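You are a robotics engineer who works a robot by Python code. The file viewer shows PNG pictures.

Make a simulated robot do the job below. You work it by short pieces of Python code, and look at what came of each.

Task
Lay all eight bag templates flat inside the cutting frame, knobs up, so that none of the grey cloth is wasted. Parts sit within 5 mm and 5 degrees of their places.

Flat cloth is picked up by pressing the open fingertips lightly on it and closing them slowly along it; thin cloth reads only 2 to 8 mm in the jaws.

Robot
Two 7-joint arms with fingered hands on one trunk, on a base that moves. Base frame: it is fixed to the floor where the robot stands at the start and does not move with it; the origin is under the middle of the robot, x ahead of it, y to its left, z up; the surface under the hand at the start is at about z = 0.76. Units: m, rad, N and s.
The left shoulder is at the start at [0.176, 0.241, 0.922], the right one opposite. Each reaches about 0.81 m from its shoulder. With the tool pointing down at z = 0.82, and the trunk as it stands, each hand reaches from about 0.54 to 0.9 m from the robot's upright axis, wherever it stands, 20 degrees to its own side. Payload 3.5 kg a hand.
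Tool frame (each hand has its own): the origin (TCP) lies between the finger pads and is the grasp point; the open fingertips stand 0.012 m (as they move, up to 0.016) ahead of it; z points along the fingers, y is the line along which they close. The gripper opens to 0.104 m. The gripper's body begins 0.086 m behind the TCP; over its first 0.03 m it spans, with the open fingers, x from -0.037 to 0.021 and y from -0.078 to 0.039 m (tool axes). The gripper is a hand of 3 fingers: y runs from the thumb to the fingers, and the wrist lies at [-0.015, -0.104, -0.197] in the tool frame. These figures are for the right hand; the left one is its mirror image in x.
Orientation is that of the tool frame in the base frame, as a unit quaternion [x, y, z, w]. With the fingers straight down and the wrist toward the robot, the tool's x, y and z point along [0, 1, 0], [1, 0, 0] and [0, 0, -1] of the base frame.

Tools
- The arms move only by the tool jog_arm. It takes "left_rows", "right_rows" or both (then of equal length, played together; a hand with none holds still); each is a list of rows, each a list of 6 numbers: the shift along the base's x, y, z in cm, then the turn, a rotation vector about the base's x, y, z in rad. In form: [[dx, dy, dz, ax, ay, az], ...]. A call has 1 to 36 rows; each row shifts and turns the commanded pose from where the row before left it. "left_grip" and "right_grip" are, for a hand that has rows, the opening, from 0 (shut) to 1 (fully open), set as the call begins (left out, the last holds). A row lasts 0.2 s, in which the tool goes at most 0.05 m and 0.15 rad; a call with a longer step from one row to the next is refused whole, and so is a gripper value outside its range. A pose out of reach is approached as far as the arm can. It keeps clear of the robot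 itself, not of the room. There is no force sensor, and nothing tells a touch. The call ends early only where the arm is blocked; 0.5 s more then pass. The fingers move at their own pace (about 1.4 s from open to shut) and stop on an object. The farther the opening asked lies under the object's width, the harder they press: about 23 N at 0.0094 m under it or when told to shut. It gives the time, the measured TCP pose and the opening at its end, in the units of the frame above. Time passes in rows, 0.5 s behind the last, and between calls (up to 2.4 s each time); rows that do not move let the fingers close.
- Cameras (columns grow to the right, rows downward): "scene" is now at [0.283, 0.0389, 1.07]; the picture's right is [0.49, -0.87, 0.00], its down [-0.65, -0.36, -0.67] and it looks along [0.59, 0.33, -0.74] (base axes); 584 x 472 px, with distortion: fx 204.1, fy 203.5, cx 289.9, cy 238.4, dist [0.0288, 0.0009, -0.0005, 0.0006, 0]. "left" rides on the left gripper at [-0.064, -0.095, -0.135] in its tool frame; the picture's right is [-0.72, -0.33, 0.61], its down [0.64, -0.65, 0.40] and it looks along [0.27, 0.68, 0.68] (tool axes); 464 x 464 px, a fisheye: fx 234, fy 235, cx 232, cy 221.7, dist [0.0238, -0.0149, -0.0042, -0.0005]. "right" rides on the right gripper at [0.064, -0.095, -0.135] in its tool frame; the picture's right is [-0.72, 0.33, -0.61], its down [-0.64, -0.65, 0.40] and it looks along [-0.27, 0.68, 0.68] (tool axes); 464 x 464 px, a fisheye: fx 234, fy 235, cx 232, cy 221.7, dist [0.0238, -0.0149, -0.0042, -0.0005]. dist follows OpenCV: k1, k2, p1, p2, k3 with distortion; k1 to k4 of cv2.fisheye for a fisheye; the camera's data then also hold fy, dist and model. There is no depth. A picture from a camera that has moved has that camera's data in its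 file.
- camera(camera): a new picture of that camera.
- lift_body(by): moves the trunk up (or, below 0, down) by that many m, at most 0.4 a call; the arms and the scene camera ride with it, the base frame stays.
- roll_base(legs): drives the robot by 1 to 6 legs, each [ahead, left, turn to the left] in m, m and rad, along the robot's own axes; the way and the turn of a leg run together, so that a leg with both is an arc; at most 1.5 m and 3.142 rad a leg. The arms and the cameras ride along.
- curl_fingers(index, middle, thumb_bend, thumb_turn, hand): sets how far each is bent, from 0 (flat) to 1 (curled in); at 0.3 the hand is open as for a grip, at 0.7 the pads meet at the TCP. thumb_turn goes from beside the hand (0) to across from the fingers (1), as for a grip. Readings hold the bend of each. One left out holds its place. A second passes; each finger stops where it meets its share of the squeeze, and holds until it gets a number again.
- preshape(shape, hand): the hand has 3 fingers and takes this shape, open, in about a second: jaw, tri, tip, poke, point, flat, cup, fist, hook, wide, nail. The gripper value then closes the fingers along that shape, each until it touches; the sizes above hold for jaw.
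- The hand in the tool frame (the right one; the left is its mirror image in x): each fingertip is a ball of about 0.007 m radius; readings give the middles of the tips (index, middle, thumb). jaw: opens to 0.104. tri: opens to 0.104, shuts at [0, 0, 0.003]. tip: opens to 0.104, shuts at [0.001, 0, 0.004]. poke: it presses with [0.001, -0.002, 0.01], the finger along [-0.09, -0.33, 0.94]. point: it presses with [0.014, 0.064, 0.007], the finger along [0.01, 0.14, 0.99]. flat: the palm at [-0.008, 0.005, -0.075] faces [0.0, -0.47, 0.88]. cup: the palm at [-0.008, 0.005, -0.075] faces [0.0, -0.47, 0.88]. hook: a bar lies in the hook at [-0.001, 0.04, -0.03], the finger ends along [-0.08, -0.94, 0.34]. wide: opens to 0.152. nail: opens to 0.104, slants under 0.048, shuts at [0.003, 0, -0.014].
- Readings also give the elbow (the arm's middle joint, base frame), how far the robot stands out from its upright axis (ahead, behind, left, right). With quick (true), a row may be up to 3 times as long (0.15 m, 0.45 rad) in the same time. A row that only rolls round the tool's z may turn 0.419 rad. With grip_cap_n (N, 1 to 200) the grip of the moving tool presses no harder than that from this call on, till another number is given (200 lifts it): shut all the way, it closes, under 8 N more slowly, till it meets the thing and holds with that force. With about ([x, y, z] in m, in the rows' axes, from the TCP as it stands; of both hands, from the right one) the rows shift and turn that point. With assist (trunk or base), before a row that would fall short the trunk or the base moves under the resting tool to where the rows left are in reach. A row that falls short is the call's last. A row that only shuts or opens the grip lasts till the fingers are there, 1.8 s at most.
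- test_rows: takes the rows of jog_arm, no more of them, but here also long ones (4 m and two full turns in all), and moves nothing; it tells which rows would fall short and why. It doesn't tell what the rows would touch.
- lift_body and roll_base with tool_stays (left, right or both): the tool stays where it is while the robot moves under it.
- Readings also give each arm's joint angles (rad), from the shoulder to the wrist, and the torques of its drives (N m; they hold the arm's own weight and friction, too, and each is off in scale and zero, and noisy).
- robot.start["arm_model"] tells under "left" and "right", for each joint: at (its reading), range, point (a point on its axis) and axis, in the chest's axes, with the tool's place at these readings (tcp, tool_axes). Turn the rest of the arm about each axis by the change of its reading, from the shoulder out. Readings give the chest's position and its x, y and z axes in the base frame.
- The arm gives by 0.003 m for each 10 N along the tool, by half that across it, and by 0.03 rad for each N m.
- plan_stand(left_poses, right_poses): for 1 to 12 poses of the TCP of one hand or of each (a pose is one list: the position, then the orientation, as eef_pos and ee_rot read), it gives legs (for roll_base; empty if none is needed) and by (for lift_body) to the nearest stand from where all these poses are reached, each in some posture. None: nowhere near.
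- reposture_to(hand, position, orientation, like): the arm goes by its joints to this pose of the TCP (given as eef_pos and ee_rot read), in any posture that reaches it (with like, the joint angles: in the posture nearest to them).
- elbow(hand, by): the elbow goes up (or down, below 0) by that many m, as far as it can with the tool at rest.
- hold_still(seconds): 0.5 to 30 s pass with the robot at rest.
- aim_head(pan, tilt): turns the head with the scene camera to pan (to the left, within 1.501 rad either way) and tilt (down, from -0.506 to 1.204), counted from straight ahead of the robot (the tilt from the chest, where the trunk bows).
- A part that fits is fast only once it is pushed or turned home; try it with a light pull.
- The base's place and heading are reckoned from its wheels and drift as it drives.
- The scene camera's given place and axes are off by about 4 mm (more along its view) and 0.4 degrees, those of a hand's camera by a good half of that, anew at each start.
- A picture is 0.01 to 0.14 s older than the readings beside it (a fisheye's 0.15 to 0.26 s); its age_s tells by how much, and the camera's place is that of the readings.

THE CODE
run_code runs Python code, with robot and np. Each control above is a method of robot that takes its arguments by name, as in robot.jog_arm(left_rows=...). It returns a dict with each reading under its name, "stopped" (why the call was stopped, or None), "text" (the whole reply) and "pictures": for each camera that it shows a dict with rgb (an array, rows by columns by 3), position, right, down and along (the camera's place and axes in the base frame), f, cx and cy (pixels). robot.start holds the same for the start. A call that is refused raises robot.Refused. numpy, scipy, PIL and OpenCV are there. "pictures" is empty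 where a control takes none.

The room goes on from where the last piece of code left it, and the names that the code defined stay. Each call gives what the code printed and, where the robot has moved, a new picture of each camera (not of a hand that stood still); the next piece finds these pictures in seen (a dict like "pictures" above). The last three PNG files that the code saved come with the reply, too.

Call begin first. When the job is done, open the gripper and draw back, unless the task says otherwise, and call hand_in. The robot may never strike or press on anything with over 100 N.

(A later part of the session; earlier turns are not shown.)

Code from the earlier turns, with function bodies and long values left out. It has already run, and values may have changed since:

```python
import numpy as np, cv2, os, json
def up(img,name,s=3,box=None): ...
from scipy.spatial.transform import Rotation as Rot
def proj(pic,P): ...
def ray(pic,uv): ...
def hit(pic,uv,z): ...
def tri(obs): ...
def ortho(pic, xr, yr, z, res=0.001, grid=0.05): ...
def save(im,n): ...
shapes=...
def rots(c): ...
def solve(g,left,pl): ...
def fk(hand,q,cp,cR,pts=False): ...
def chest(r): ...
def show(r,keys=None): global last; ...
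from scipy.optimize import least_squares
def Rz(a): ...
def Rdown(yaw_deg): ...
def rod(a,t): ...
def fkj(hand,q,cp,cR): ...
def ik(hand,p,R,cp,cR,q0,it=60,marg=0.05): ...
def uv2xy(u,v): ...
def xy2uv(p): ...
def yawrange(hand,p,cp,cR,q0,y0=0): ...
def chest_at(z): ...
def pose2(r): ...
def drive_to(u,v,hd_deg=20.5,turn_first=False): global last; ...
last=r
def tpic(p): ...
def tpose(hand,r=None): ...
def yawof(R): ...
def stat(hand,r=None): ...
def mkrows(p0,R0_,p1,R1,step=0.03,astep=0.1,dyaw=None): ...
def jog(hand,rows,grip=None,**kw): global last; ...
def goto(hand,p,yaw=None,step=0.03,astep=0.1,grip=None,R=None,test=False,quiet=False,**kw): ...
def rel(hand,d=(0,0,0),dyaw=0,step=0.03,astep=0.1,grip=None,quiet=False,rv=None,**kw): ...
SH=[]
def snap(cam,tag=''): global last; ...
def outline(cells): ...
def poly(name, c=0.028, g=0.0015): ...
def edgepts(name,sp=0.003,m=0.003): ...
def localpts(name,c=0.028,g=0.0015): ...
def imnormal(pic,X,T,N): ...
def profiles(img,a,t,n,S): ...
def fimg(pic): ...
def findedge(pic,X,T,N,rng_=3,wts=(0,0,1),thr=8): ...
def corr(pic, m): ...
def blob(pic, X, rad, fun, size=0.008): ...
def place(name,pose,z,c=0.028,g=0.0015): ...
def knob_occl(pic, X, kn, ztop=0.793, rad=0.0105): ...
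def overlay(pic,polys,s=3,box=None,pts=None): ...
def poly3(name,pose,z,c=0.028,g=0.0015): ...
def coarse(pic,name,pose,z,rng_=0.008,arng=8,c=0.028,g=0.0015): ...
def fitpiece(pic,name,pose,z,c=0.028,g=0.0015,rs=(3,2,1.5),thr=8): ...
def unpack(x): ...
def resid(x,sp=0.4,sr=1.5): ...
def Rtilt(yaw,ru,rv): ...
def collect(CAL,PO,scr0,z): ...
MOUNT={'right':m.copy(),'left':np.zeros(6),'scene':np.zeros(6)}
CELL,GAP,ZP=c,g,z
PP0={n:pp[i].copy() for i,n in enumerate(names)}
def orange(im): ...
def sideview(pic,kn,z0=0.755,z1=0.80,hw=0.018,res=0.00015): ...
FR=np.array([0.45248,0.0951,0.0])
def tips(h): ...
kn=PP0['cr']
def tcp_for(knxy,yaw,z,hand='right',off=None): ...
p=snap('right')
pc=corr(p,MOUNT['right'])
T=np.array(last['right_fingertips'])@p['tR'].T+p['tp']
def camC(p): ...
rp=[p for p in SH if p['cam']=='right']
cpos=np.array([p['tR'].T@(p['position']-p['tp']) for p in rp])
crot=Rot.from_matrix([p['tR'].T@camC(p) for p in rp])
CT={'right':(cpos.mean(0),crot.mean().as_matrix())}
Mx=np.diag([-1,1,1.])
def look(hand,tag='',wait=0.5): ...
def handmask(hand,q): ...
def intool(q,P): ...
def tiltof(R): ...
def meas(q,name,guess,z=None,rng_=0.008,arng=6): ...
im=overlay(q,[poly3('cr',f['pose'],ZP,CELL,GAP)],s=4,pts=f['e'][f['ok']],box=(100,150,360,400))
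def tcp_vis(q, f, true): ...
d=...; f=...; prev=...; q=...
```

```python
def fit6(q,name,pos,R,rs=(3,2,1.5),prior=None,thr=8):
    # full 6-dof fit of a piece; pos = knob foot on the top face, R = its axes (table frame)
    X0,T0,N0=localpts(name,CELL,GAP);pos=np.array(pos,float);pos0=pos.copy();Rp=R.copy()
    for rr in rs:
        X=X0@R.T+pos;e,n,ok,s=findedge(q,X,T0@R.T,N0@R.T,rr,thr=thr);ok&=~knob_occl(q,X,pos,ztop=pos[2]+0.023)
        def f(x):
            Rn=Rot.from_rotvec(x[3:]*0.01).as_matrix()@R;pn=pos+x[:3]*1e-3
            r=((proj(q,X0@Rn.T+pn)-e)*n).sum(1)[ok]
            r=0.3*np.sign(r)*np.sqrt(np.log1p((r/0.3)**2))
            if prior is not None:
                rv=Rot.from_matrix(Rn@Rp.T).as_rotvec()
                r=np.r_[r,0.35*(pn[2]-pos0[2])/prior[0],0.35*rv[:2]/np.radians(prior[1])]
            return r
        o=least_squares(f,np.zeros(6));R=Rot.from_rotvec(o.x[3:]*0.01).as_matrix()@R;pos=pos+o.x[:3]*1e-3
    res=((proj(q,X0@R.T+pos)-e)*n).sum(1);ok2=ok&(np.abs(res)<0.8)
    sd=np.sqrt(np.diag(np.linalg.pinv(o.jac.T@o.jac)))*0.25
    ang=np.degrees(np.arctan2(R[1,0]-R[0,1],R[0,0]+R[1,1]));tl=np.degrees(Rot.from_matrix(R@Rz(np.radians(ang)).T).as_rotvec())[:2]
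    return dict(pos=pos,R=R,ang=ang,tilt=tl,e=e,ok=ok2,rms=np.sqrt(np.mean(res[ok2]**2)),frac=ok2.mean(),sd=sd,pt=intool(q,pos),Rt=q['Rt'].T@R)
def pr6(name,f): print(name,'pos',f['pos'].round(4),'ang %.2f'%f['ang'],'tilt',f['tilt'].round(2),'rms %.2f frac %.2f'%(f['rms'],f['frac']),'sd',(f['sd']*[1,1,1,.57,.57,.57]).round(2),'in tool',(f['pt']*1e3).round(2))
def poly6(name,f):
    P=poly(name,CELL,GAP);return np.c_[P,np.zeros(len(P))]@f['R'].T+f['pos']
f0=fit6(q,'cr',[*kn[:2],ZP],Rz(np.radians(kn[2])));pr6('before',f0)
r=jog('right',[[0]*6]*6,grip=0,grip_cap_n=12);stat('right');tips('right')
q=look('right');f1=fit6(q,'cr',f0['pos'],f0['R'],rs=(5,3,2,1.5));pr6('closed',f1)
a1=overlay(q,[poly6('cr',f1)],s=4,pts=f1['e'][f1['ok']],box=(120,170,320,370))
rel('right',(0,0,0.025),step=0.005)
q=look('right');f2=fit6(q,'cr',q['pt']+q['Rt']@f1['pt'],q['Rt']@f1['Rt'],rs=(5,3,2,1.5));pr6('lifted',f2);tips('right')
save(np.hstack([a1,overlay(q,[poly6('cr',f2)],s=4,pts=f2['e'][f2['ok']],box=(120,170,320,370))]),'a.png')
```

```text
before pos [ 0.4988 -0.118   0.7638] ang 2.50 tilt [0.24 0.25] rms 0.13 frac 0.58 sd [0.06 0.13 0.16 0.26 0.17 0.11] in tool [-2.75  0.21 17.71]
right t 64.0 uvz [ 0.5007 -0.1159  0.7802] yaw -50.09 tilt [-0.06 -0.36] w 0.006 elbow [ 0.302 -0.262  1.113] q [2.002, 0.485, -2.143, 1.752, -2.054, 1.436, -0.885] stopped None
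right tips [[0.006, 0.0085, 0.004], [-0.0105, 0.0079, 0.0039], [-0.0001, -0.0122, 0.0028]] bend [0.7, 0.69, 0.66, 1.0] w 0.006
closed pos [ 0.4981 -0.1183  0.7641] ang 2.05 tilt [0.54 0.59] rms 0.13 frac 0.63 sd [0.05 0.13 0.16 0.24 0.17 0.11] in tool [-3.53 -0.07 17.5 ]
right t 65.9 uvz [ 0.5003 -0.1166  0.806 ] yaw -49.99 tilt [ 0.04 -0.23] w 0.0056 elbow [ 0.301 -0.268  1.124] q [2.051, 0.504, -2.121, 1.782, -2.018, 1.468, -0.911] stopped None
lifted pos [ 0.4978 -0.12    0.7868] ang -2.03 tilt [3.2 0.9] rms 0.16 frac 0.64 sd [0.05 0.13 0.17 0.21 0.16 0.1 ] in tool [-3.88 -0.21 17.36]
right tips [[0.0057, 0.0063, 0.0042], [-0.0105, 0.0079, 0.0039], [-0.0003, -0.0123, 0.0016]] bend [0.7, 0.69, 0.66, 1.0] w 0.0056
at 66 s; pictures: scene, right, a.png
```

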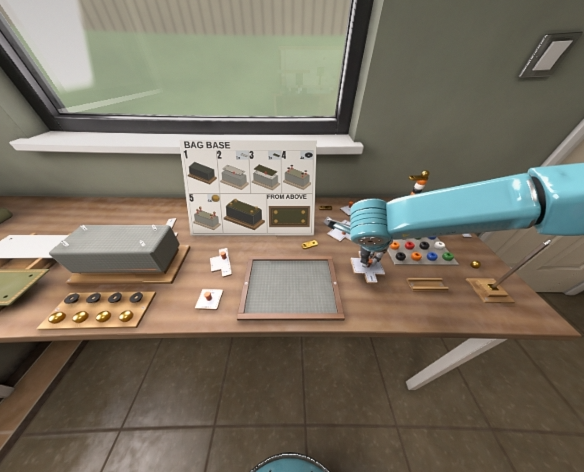

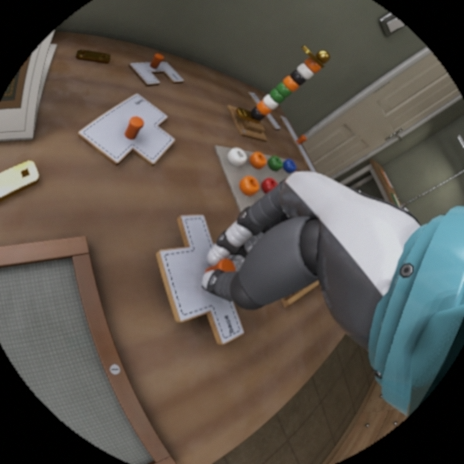

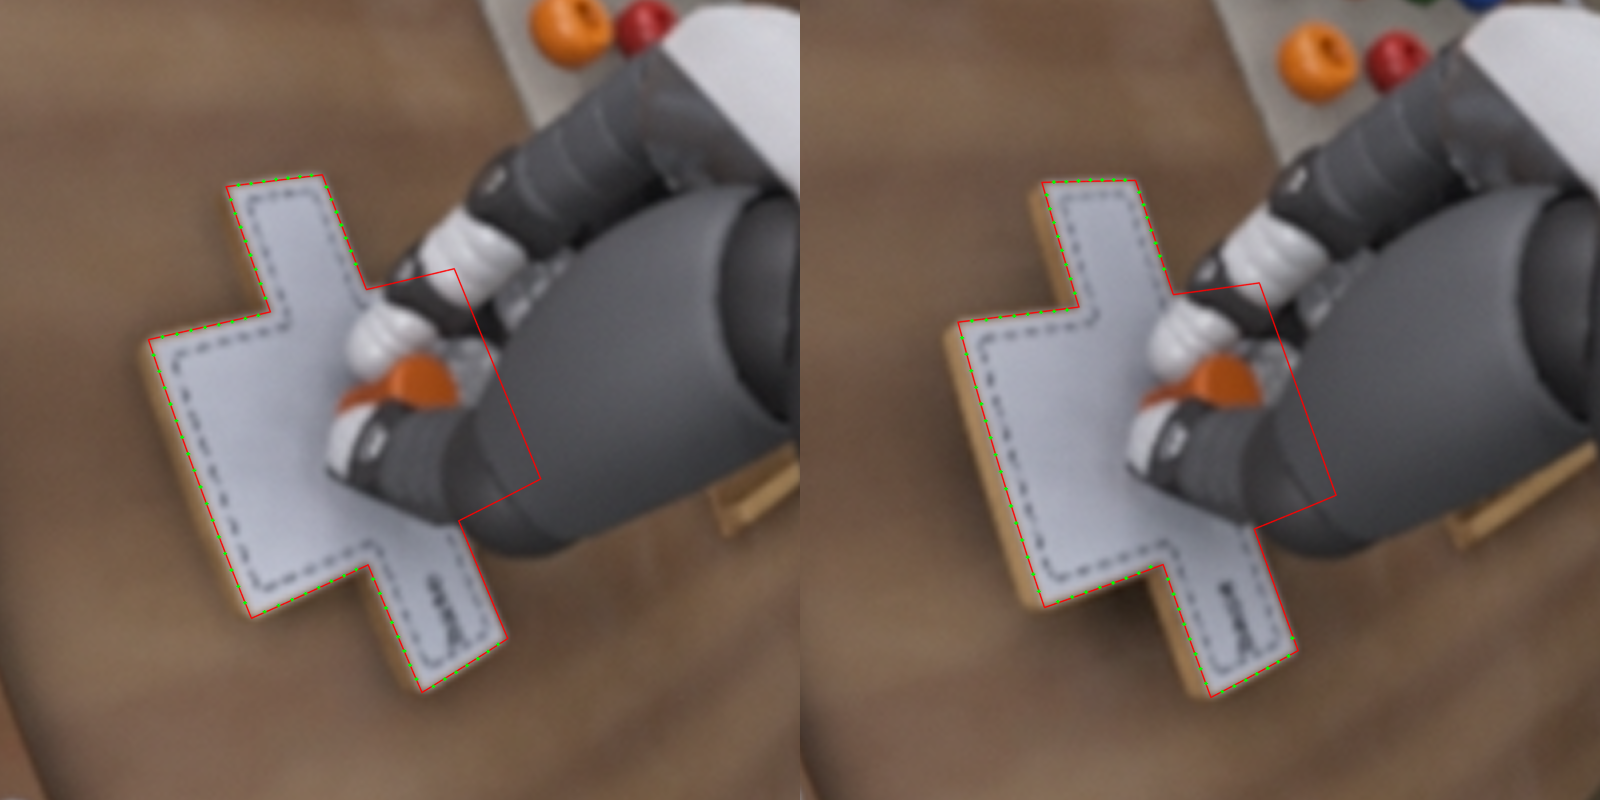

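```python
HELD={}
def track(hand,name,wait=0.5,rs=(5,3,2,1.5),pr=True,prior=None):
    q=look(hand,wait=wait);h=HELD[hand]
    f=fit6(q,name,q['pt']+q['Rt']@h['pt'],q['Rt']@h['Rt'],rs=rs,prior=prior)
    dr=np.degrees(Rot.from_matrix(f['Rt']@h['Rt'].T).as_rotvec())
    if pr: pr6(name,f);print('   slip deg',dr.round(2),'tcp',q['pt'].round(4),'yaw %.2f'%yawof(q['Rt']),'w',last[hand+'_grip_width'],last[hand+'_bend'])
    HELD[hand]=f;return q,f
HELD['right']=f2
for k in range(2): q,f=track('right','cr',wait=2)
rel('right',(0,0,0.015),step=0.008)
q,f=track('right','cr')
def target(name,FR,sol={'L':(-90,(1.5,1.5)),'U':(90,(0.5,3.5)),'s4':(90,(2,5.5)),'s6':(90,(4,0.5)),'cr':(90,(3,3.5)),'sq':(0,(5,2)),'tb':(-90,(5.5,4.5)),'ts':(0,(7.5,2.5))}):
    a,(i,j)=sol[name];loc=np.array([(j-3)*CELL,-(i-4)*CELL,0]);p=Rz(np.radians(FR[2]))@loc
    return np.array([FR[0]+p[0],FR[1]+p[1],a+FR[2]])
tg=target('cr',FR);print(tg)
goto('right',(tg[0],tg[1],0.82),35,step=0.02,astep=0.08)
q,f=track('right','cr')
save(overlay(q,[poly3(n,target(n,FR),0.766,CELL,GAP) for n in shapes],s=3),'a.png')
```

```text
cr pos [ 0.4977 -0.1203  0.787 ] ang -2.29 tilt [2.29 1.57] rms 0.14 frac 0.64 sd [0.05 0.12 0.16 0.21 0.16 0.1 ] in tool [-4.08  0.11 17.14]
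   slip deg [-0.27 -1.11  0.24] tcp [ 0.5007 -0.1176  0.8041] yaw -50.14 w 0.0056 [0.7, 0.69, 0.66, 1.0]
cr pos [ 0.4977 -0.1203  0.7869] ang -2.29 tilt [2.3  1.56] rms 0.14 frac 0.64 sd [0.05 0.13 0.16 0.21 0.16 0.1 ] in tool [-4.08  0.11 17.15]
   slip deg [0.01 0.02 0.  ] tcp [ 0.5007 -0.1176  0.8041] yaw -50.14 w 0.0056 [0.7, 0.69, 0.66, 1.0]
right t 71.1 uvz [ 0.5014 -0.1157  0.8209] yaw -50.09 tilt [-0.07 -0.25] w 0.0054 elbow [ 0.298 -0.271  1.132] q [2.08, 0.511, -2.103, 1.787, -1.99, 1.487, -0.934] stopped None
cr pos [ 0.4995 -0.1196  0.8042] ang -2.25 tilt [2.26 1.74] rms 0.17 frac 0.64 sd [0.05 0.13 0.17 0.22 0.17 0.11] in tool [-4.16  0.25 17.31]
   slip deg [ 0.02 -0.1   0.04] tcp [ 0.5025 -0.1168  0.8215] yaw -50.06 w 0.0054 [0.7, 0.7, 0.67, 1.0]
[ 0.46658171  0.12330341 90.        ]
right t 75.8 uvz [0.4646 0.1229 0.8221] yaw 34.95 tilt [-0.32 -0.04] w 0.0 elbow [ 0.321 -0.192  1.141] q [2.098, 0.244, -2.068, 1.778, -2.066, 0.759, -1.906] stopped None
numpy/_core/fromnumeric.py:3860: RuntimeWarning: Mean of empty slice.
  return _methods._mean(a, axis=axis, dtype=dtype,
numpy/_core/_methods.py:144: RuntimeWarning: invalid value encountered in scalar divide
  ret = ret.dtype.type(ret / rcount)
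cr pos [0.4672 0.1186 0.8057] ang 82.60 tilt [-1.9   2.38] rms nan frac 0.00 sd [0. 0. 0. 0. 0. 0.] in tool [-4.16  0.25 17.31]
   slip deg [-0. -0. -0.] tcp [0.4647 0.122  0.823 ] yaw 34.81 w 0.0 [0.71, 0.72, 0.71, 1.0]
at 76 s; pictures: scene, right, a.png
```

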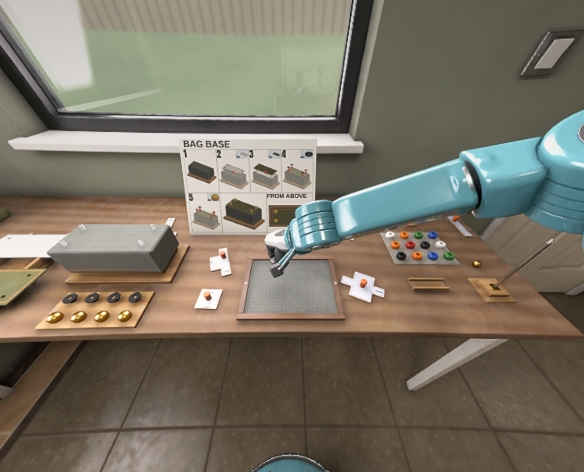

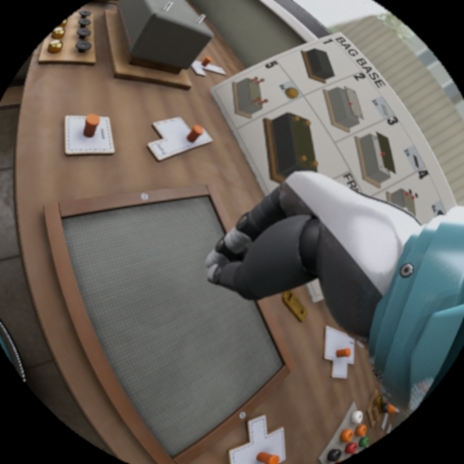

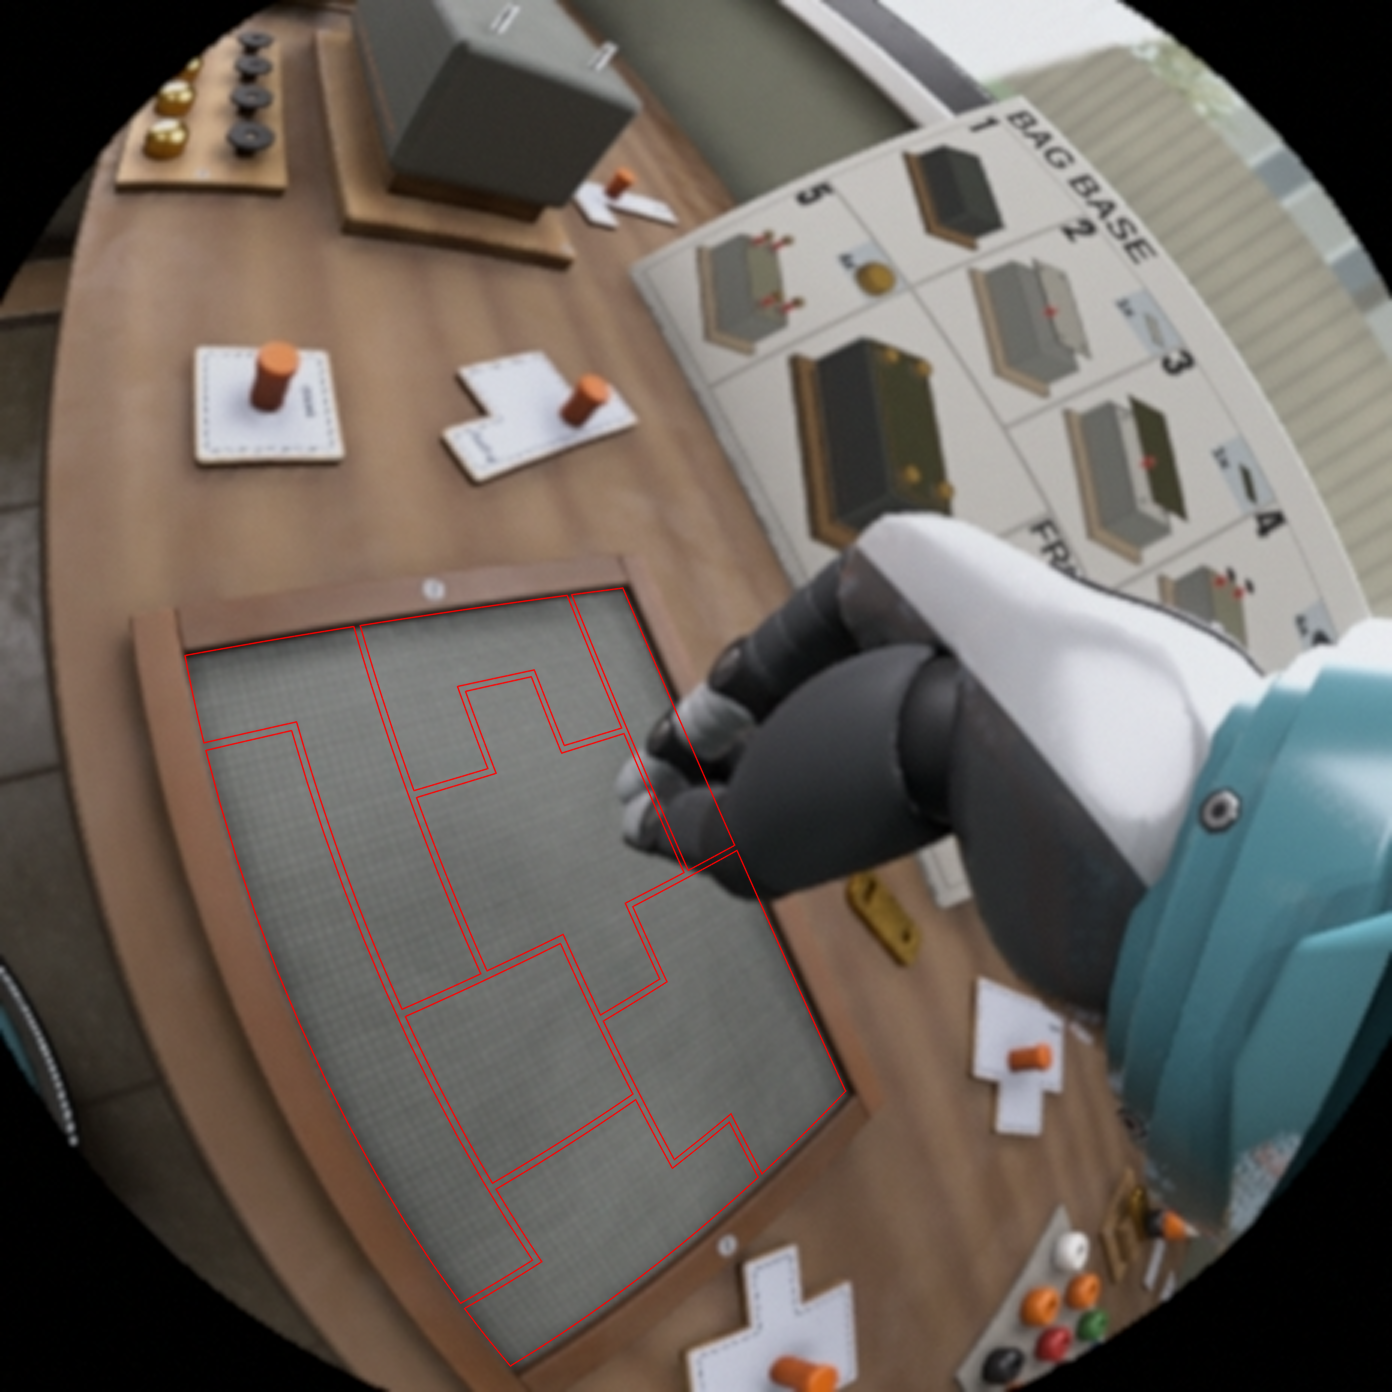

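```python
rel('right',(0,0,0.02),grip=0.36)
ims=[]
for shp in('tri','tip','jaw'):
    r=robot.preshape(shape=shp,hand='right');last=r
    for g_ in(0.3,0.12,0.0):
        jog('right',[[0]*6],grip=g_);robot.hold_still(seconds=0.5);p=snap('right');print(shp,g_,end=' ');tips('right')
        ims.append(cv2.resize(p['rgb'][200:330,170:300],None,fx=3.5,fy=3.5,interpolation=cv2.INTER_CUBIC))
save(np.vstack([np.hstack(ims[i:i+3]) for i in(0,3,6)]),'a.png')
```

```text
right t 77.0 uvz [0.4663 0.123  0.8421] yaw 34.70 tilt [-0.16 -0.02] w 0.0247 elbow [ 0.316 -0.196  1.153] q [2.136, 0.257, -2.049, 1.791, -2.011, 0.771, -1.937] stopped None
tri 0.3 right tips [[0.0081, 0.0219, 0.0048], [-0.009, 0.0216, 0.0036], [0.0001, -0.0227, 0.0035]] bend [0.59, 0.58, 0.58, 1.0] w 0.0306
tri 0.12 right tips [[0.008, 0.0082, 0.0027], [-0.0088, 0.0096, 0.003], [0.0012, -0.0089, 0.001]] bend [0.7, 0.69, 0.65, 1.0] w 0.0141
tri 0.0 right tips [[0.0084, 0.0044, 0.0031], [-0.0086, 0.0042, 0.003], [0.0005, -0.0029, 0.0027]] bend [0.71, 0.71, 0.71, 1.0] w 0.0
tip 0.3 right tips [[0.0001, 0.021, 0.0039], [-0.0093, -0.0039, -0.0474], [0.0001, -0.0234, 0.0026]] bend [0.59, 0.93, 0.57, 1.0] w 0.032
tip 0.12 right tips [[0.0009, 0.0132, 0.004], [-0.0093, -0.0039, -0.0474], [0.0002, -0.0141, 0.0035]] bend [0.65, 0.93, 0.66, 1.0] w 0.0111
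tip 0.0 right tips [[0.0037, 0.004, 0.0036], [-0.0088, -0.0034, -0.0501], [0.0, -0.0046, 0.0026]] bend [0.69, 0.95, 0.7, 1.0] w 0.0
jaw 0.3 right tips [[0.0062, 0.022, 0.0034], [-0.0107, 0.0228, 0.0036], [-0.0001, -0.0235, 0.0031]] bend [0.59, 0.58, 0.57, 1.0] w 0.0323
jaw 0.12 right tips [[0.0049, 0.0133, 0.0047], [-0.0109, 0.0136, 0.0041], [0.0, -0.0125, 0.0027]] bend [0.66, 0.65, 0.65, 1.0] w 0.0134
jaw 0.0 right tips [[0.0062, 0.0024, 0.0043], [-0.0116, 0.0022, 0.0035], [0.0, -0.0055, 0.003]] bend [0.7, 0.71, 0.7, 1.0] w 0.0
at 98 s; pictures: scene, right, a.png
```

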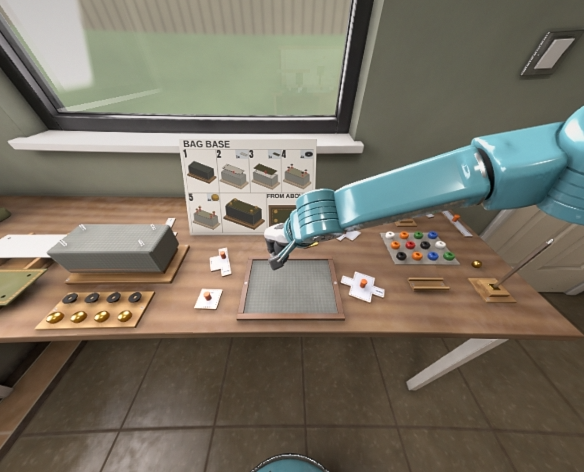

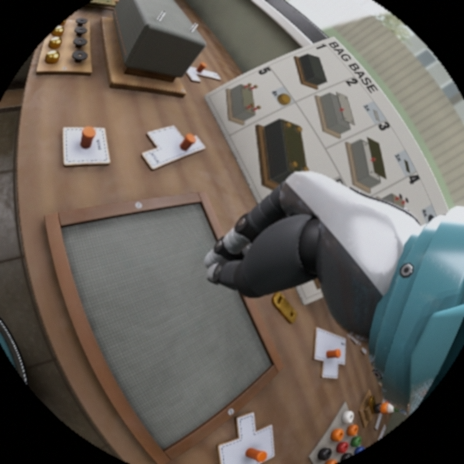

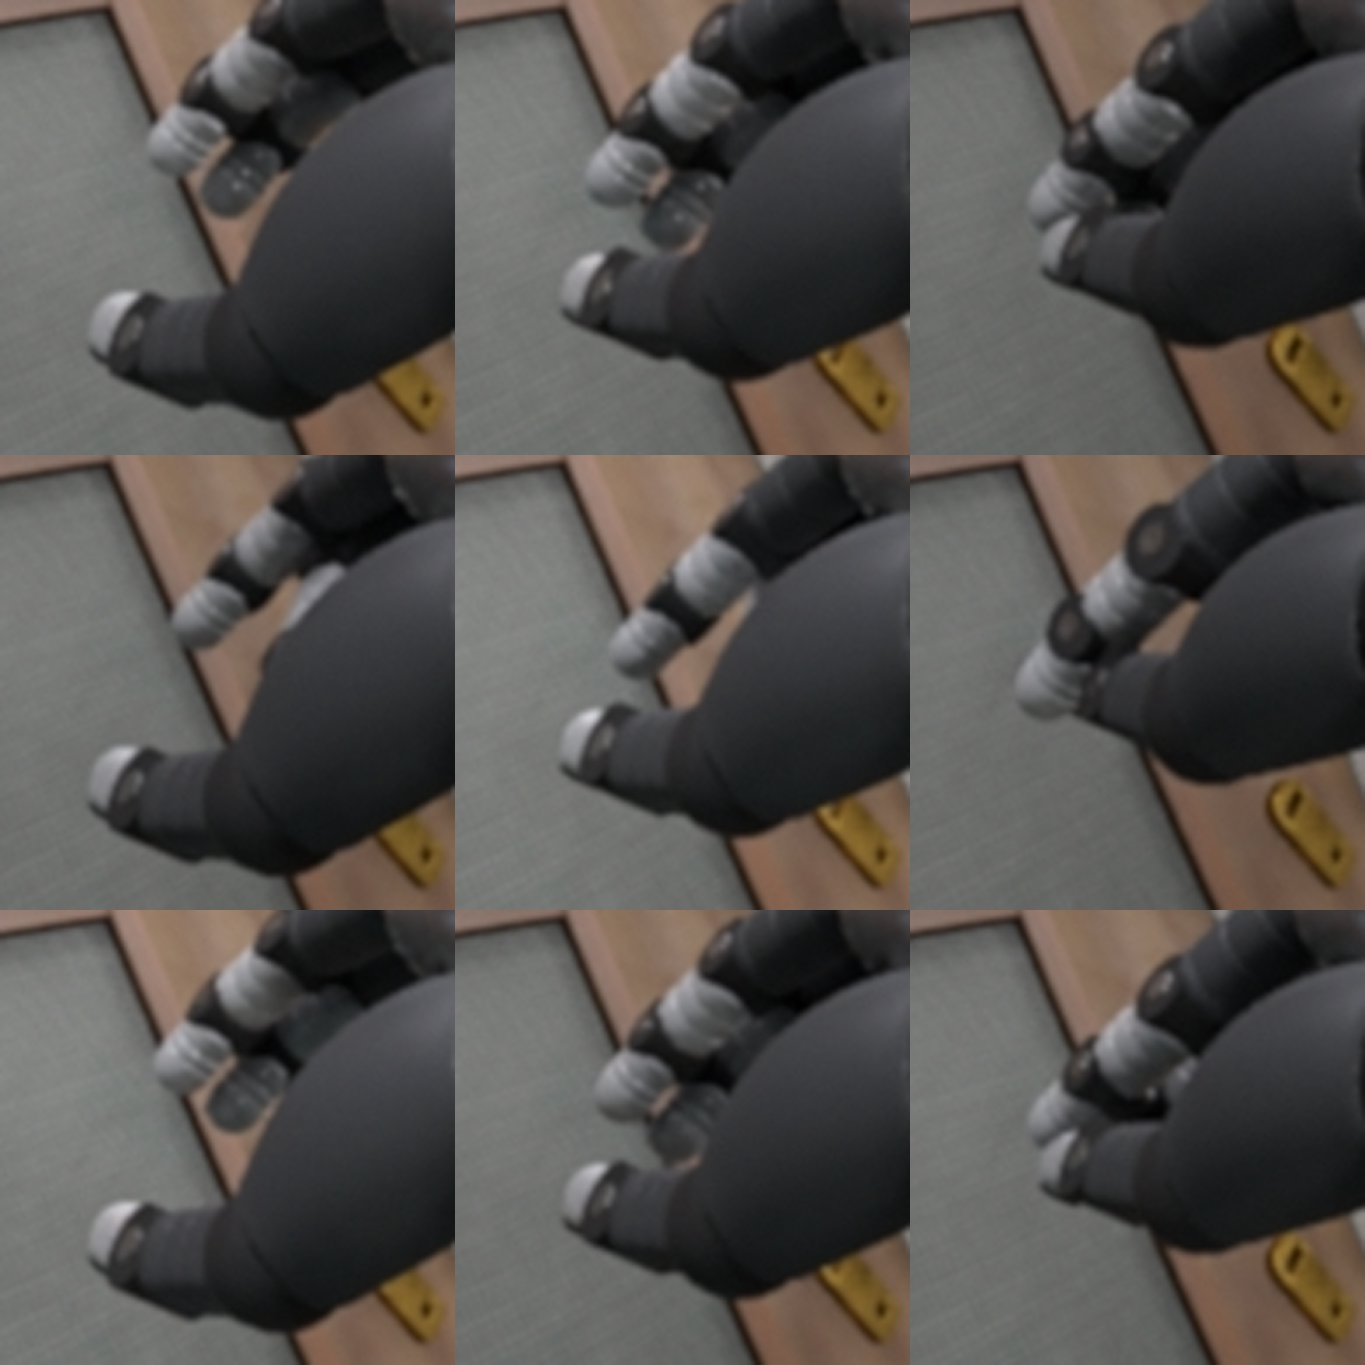

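```python
last=robot.preshape(shape='tri',hand='right')
goto('right',(0.455,-0.095,0.84),-10,grip=0.34)
q=look('right')
def search(q,name,c0,z=None,rng_=0.025,angs=np.arange(-180,180,4)):
    z=ZP if z is None else z
    best=None;B=fimg(q)[...,2]
    d=np.arange(-rng_,rng_+1e-9,0.002);D=np.stack(np.meshgrid(d,d,[0.],indexing='ij'),-1).reshape(-1,1,3)
    for a_ in angs:
        X,T,N=place(name,(c0[0],c0[1],a_),z,CELL,GAP);X=X[::2];N=N[::2]
        a=proj(q,X-N*0.002+D).astype(np.float32);b=proj(q,X+N*0.002+D).astype(np.float32)
        df=cv2.remap(B,a[...,0],a[...,1],cv2.INTER_LINEAR)-cv2.remap(B,b[...,0],b[...,1],cv2.INTER_LINEAR)
        sc=np.clip(df,-20,70).mean(1);k=np.argmax(sc)
        if best is None or sc[k]>best[0]:best=(sc[k],np.array([c0[0]+D[k,0,0],c0[1]+D[k,0,1],a_]))
    return best
sc,g0=search(q,'cr',(0.455,-0.095),angs=np.arange(-90,90,4));print(sc,g0)
f=meas(q,'cr',g0);kn=f['pose']
f6=fit6(q,'cr',[*kn[:2],ZP],Rz(np.radians(kn[2])));pr6('cr',f6)
save(overlay(q,[poly6('cr',f6)],s=3),'a.png')
```

```text
right t 104.2 uvz [ 0.4565 -0.0943  0.8377] yaw -9.79 tilt [-0.18 -0.37] w 0.0371 elbow [ 0.258 -0.324  1.153] q [2.227, 0.73, -2.196, 2.149, -2.21, 1.164, -1.361] stopped None
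64.10142 [ 0.446 -0.096 66.   ]
cr pose [ 0.446  -0.0962 65.4428] rms 0.17 frac 0.84 | tcp [ 0.456  -0.0958  0.8377] yaw -9.70 tilt [-0.12 -0.15] knob in tool mm [ -1.9 -10.1  73.6]
cr pos [ 0.4464 -0.0965  0.7629] ang 65.48 tilt [-0.06 -0.26] rms 0.07 frac 0.84 sd [0.09 0.09 0.23 0.23 0.18 0.09] in tool [-2.19 -9.64 74.74]
at 105 s; pictures: scene, right, a.png
```

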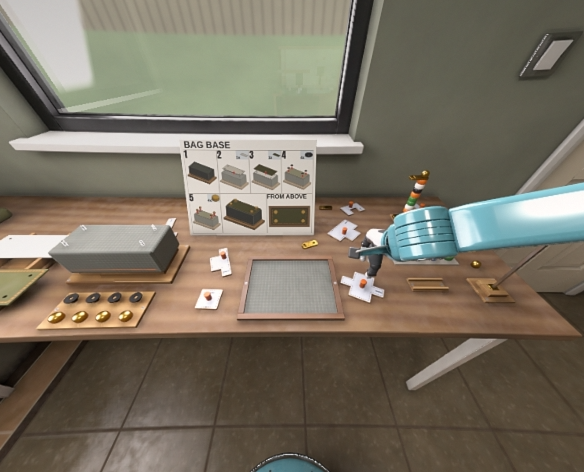

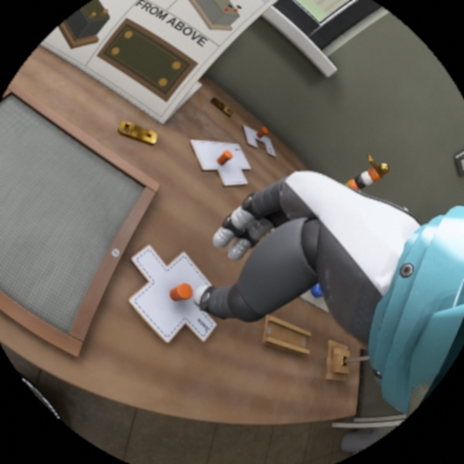

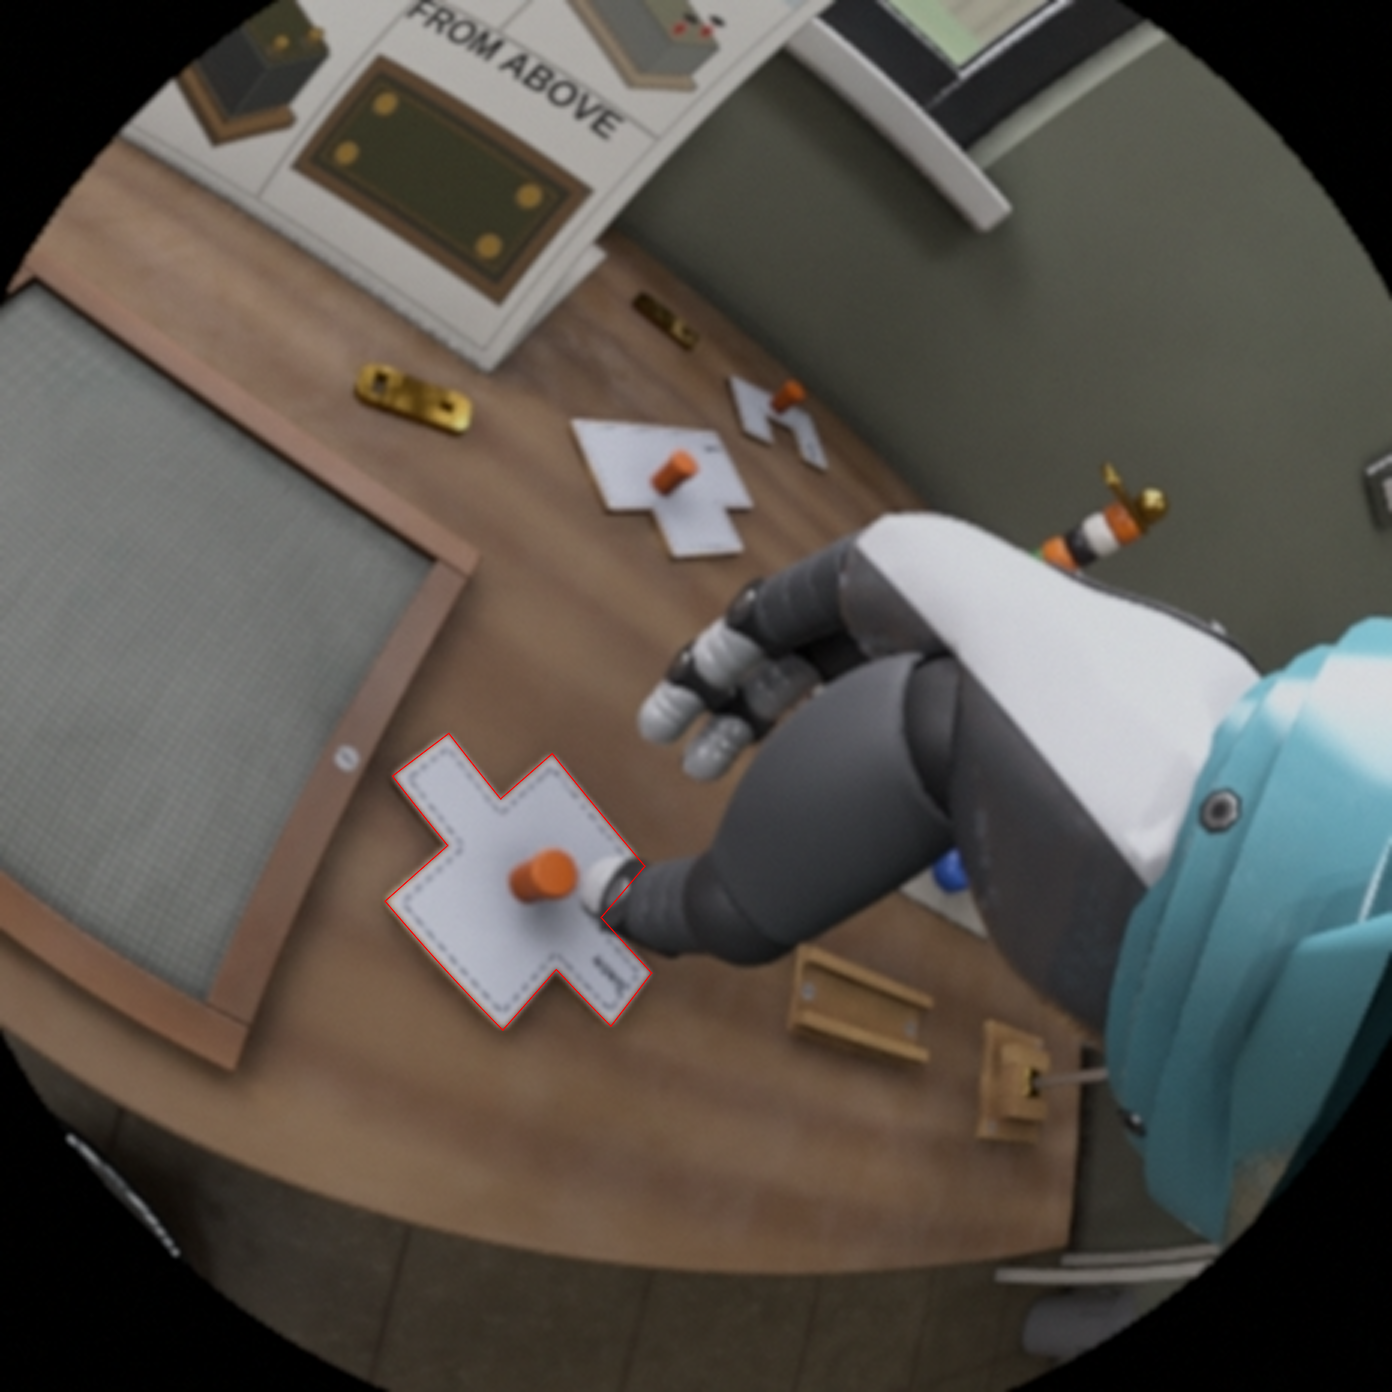

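```python
def locate(hand,name,pose,rng_=0.005,arng=3,z=None,wait=0.5,pr=True):
    z=ZP if z is None else z
    q=look(hand,wait=wait);sc,pc=coarse(q,name,pose,z,rng_,arng,CELL,GAP)
    f=fit6(q,name,[pc[0],pc[1],z],Rz(np.radians(pc[2])),prior=(0.001,0.25))
    f['pose']=np.array([f['pos'][0],f['pos'][1],f['ang']])
    if pr: pr6(name,f);print('   tcp',q['pt'].round(4),'yaw %.2f'%yawof(q['Rt']),'tilt',tiltof(q['Rt']).round(2))
    return q,f
KX={'right':-0.0003,'left':0.0003}
def center_on(hand,name,pose,depth,z=None,tol=0.0007,maxit=3,step=0.008):
    for it in range(maxit+1):
        q,f=locate(hand,name,pose,z=z);pose=f['pose']
        if f['frac']<0.25: raise RuntimeError('poor fit')
        want=np.array([KX[hand],0,0]);foot=f['pos']
        d=foot+np.array([0,0,depth])-q['Rt']@want-q['pt']
        if (np.abs(d[:2]).max()<tol and abs(d[2])<max(tol,0.001)) or it==maxit:break
        rel(hand,d,step=step,quiet=True)
    return q,f
goto('right',(0.4464,-0.0965,0.81),0,step=0.015)
q,f=center_on('right','cr',kn,0.032,tol=0.002,maxit=1)
q,f=center_on('right','cr',f['pose'],0.016)
HELD['right']=f
r=jog('right',[[0]*6]*8,grip=0,grip_cap_n=6);stat('right');tips('right')
q,f=track('right','cr');a1=overlay(q,[poly6('cr',f)],s=4,box=(120,170,320,370))
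rel('right',(0,0,0.003),step=0.002)
for k in range(2):q,f=track('right','cr',wait=1.5);tips('right')
save(np.hstack([a1,overlay(q,[poly6('cr',f)],s=4,box=(120,170,320,370))]),'a.png')
```

```text
right t 106.1 uvz [ 0.446  -0.0967  0.8111] yaw -0.23 tilt [0.12 0.22] w 0.0371 elbow [ 0.248 -0.348  1.128] q [2.143, 0.817, -2.196, 2.178, -2.33, 1.061, -1.497] stopped None
cr pos [ 0.4476 -0.0966  0.7642] ang 65.48 tilt [-0.15 -0.11] rms 0.10 frac 0.79 sd [0.09 0.07 0.17 0.13 0.12 0.08] in tool [ 1.21  1.4  47.58]
   tcp [ 0.4464 -0.0979  0.8117] yaw -0.18 tilt [0.16 0.24]
cr pos [ 0.4469 -0.0961  0.7637] ang 65.60 tilt [-0.06 -0.03] rms 0.10 frac 0.64 sd [0.1  0.06 0.17 0.13 0.13 0.08] in tool [ 1.    0.75 33.21]
   tcp [ 0.4463 -0.0973  0.7969] yaw -0.05 tilt [0.27 0.25]
cr pos [ 0.4469 -0.096   0.7637] ang 65.60 tilt [-0.06 -0.03] rms 0.09 frac 0.64 sd [0.1  0.06 0.17 0.13 0.13 0.08] in tool [ 1.07  0.68 33.32]
   tcp [ 0.4463 -0.0973  0.797 ] yaw -0.06 tilt [0.27 0.24]
cr pos [ 0.4473 -0.0961  0.7636] ang 65.70 tilt [-0.01 -0.04] rms 0.14 frac 0.52 sd [0.11 0.07 0.18 0.14 0.14 0.1 ] in tool [-0.26  0.42 13.62]
   tcp [ 0.4469 -0.0959  0.7773] yaw -0.15 tilt [0.2  0.32]
cr pos [ 0.4475 -0.096   0.763 ] ang 65.71 tilt [-0.05 -0.07] rms 0.13 frac 0.55 sd [0.11 0.07 0.18 0.14 0.14 0.1 ] in tool [-0.21  0.36 17.27]
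   tcp [ 0.4472 -0.0958  0.7803] yaw -0.09 tilt [0.18 0.21]
cr pos [ 0.447  -0.0963  0.7642] ang 65.72 tilt [-0.   -0.11] rms 0.15 frac 0.55 sd [0.11 0.07 0.17 0.14 0.13 0.09] in tool [-0.14  0.37 15.86]
   tcp [ 0.4467 -0.0962  0.7801] yaw -0.08 tilt [0.23 0.16]
right t 115.4 uvz [ 0.4473 -0.0965  0.7802] yaw -0.23 tilt [0.12 0.22] w 0.0051 elbow [ 0.254 -0.34   1.109] q [2.049, 0.794, -2.203, 2.14, -2.429, 1.045, -1.449] stopped None
right tips [[0.0095, 0.0094, 0.0043], [-0.0089, 0.0051, 0.0043], [0.0003, -0.0126, 0.0027]] bend [0.67, 0.7, 0.66, 1.0] w 0.0051
cr pos [ 0.447  -0.0951  0.7643] ang 65.92 tilt [-0.13 -0.2 ] rms 0.14 frac 0.59 sd [0.12 0.07 0.17 0.23 0.21 0.11] in tool [ 1.04  0.38 15.8 ]
   slip deg [-0.08 -0.13 -0.2 ] tcp [ 0.4467 -0.0962  0.7801] yaw -0.08 w 0.0051 [0.67, 0.7, 0.66, 1.0]
right t 116.6 uvz [ 0.4479 -0.0947  0.7826] yaw -0.23 tilt [0.12 0.22] w 0.0059 elbow [ 0.254 -0.345  1.11 ] q [2.056, 0.792, -2.199, 2.143, -2.419, 1.051, -1.452] stopped None
cr pos [ 0.4474 -0.0934  0.767 ] ang 66.11 tilt [-1.03 -0.18] rms 0.12 frac 0.59 sd [0.11 0.07 0.16 0.22 0.21 0.11] in tool [ 0.95  0.35 15.66]
   slip deg [ 0.   -0.87 -0.18] tcp [ 0.4471 -0.0944  0.7827] yaw -0.06 w 0.0059 [0.67, 0.7, 0.66, 1.0]
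right tips [[0.0095, 0.0094, 0.0043], [-0.0095, 0.0061, 0.004], [0.0003, -0.0126, 0.0027]] bend [0.67, 0.7, 0.66, 1.0] w 0.0059
cr pos [ 0.4474 -0.0937  0.7665] ang 70.63 tilt [0.19 0.32] rms 0.15 frac 0.58 sd [0.13 0.08 0.2  0.26 0.23 0.11] in tool [ 0.69  0.32 16.19]
   slip deg [ 0.55  1.21 -4.52] tcp [ 0.4471 -0.0944  0.7827] yaw -0.06 w 0.0059 [0.67, 0.7, 0.66, 1.0]
right tips [[0.0095, 0.0094, 0.0043], [-0.0095, 0.0061, 0.004], [0.0003, -0.0126, 0.0027]] bend [0.67, 0.7, 0.66, 1.0] w 0.0059
at 120 s; pictures: scene, right, a.png
```

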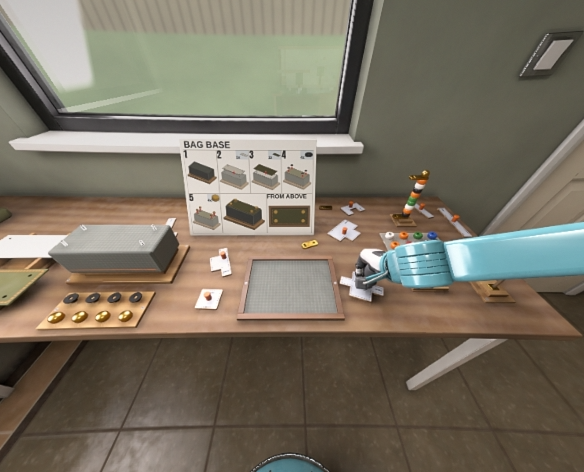

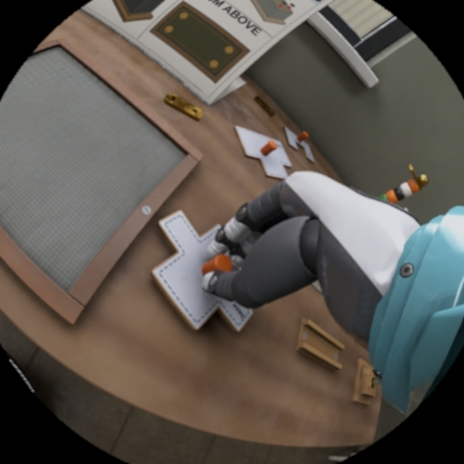

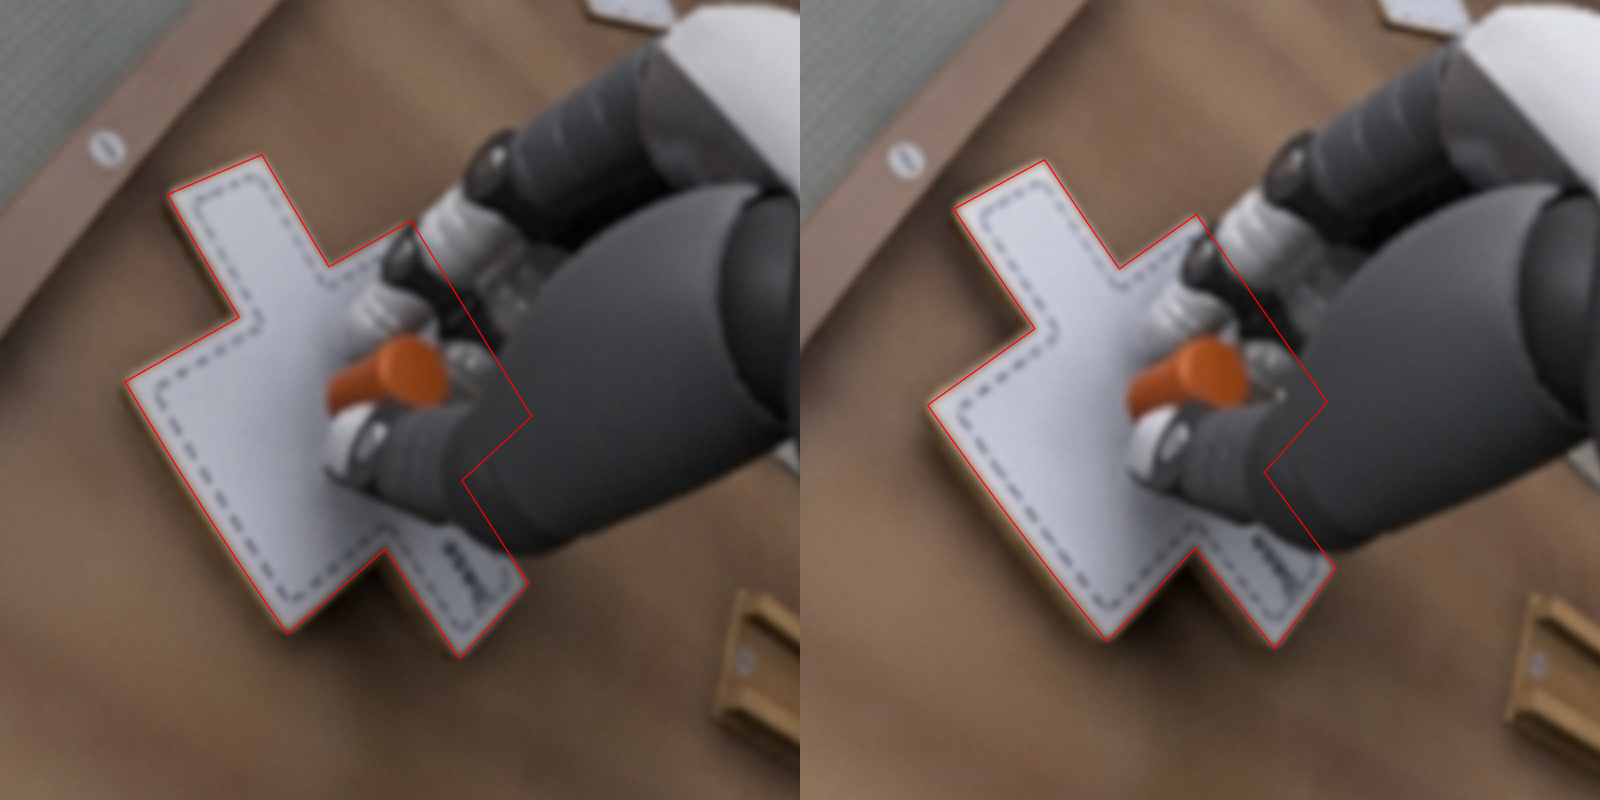

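```python
def brief(hand,name,wait=0.5,tag=''):
    h=HELD[hand];q,f=track(hand,name,wait=wait,pr=False)
    dr=np.degrees(Rot.from_matrix(f['Rt']@h['Rt'].T).as_rotvec())
    print(tag,'t',last['time'],'pos',f['pos'].round(4),'ang %.2f'%f['ang'],'tilt',f['tilt'].round(1),'tool',(f['pt']*1e3).round(1),'slip',dr.round(1),'fr %.2f rms %.2f'%(f['frac'],f['rms']),'w',last[hand+'_grip_width'],(np.array(last[hand+'_fingertips'])[:,:2]*1e3).round(1).tolist())
    return q,f
for k in range(8): q,f=brief('right','cr',1.0)
for d,dy in [((0.02,-0.02,0),0),((0.02,0,0),15),((-0.02,0,0),-15)]:
    rel('right',d,dy,step=0.01,astep=0.06,quiet=True);q,f=brief('right','cr',0.5,'move')
```

```text
t 116.6 pos [ 0.4472 -0.0936  0.7667] ang 69.76 tilt [0.1 2.3] tool [ 0.7  0.1 16. ] slip [ 2.  -0.1  0.9] fr 0.59 rms 0.16 w 0.0059 [[9.5, 9.4], [-9.5, 6.1], [0.3, -12.6]]
 t 116.6 pos [ 0.4471 -0.0936  0.7667] ang 69.74 tilt [0.1 2.5] tool [ 0.8  0.  15.9] slip [0.2 0.  0. ] fr 0.59 rms 0.15 w 0.0059 [[9.5, 9.4], [-9.5, 6.1], [0.3, -12.6]]
 t 116.6 pos [ 0.447  -0.0932  0.7669] ang 65.55 tilt [-0.3  2.4] tool [ 1.2 -0.1 15.8] slip [-0.1 -0.6  4.2] fr 0.60 rms 0.12 w 0.0059 [[9.5, 9.4], [-9.5, 6.1], [0.3, -12.6]]
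 t 116.6 pos [ 0.447  -0.0933  0.7668] ang 66.57 tilt [-0.2  2.2] tool [ 1.  -0.1 15.9] slip [-0.3  0.1 -1. ] fr 0.61 rms 0.13 w 0.0059 [[9.5, 9.4], [-9.5, 6.1], [0.3, -12.6]]
 t 116.6 pos [ 0.447  -0.0933  0.7667] ang 66.59 tilt [-0.2  2.1] tool [ 1.  -0.1 16. ] slip [-0. -0. -0.] fr 0.61 rms 0.14 w 0.0059 [[9.5, 9.4], [-9.5, 6.1], [0.3, -12.6]]
 t 116.6 pos [ 0.4468 -0.0936  0.7667] ang 69.89 tilt [-0.1  1.8] tool [ 0.7 -0.3 15.9] slip [-0.4  0.3 -3.3] fr 0.60 rms 0.17 w 0.0059 [[9.5, 9.4], [-9.5, 6.1], [0.3, -12.6]]
 t 116.6 pos [ 0.4468 -0.0936  0.7667] ang 69.87 tilt [-0.1  1.7] tool [ 0.7 -0.3 15.9] slip [-0. -0.  0.] fr 0.60 rms 0.17 w 0.0059 [[9.5, 9.4], [-9.5, 6.1], [0.3, -12.6]]
 t 116.6 pos [ 0.4468 -0.0936  0.7667] ang 69.62 tilt [-0.1  1.8] tool [ 0.7 -0.3 16. ] slip [0.1 0.  0.3] fr 0.60 rms 0.17 w 0.0059 [[9.5, 9.4], [-9.5, 6.1], [0.3, -12.6]]
move t 128.6 pos [ 0.4667 -0.1135  0.7654] ang 68.66 tilt [-0.2  1.7] tool [ 0.8 -0.2 16. ] slip [-0.1 -0.2  0.8] fr 0.61 rms 0.10 w 0.0056 [[9.5, 9.4], [-9.5, 6.2], [-0.6, -12.8]]
move t 130.6 pos [ 0.4881 -0.114   0.7667] ang 83.75 tilt [-0.8  1. ] tool [ 0.8 -0.2 16.1] slip [-0.2  0.  -0.1] fr 0.61 rms 0.12 w 0.0056 [[9.5, 9.4], [-9.5, 6.2], [-0.6, -12.8]]
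move t 132.4 pos [ 0.4668 -0.1159  0.766 ] ang 69.05 tilt [-0.2  1.9] tool [ 0.8 -0.2 16.1] slip [ 0.2  0.  -0. ] fr 0.61 rms 0.10 w 0.0056 [[9.5, 9.4], [-9.5, 6.2], [-0.6, -12.8]]
at 133 s; pictures: scene, right
```

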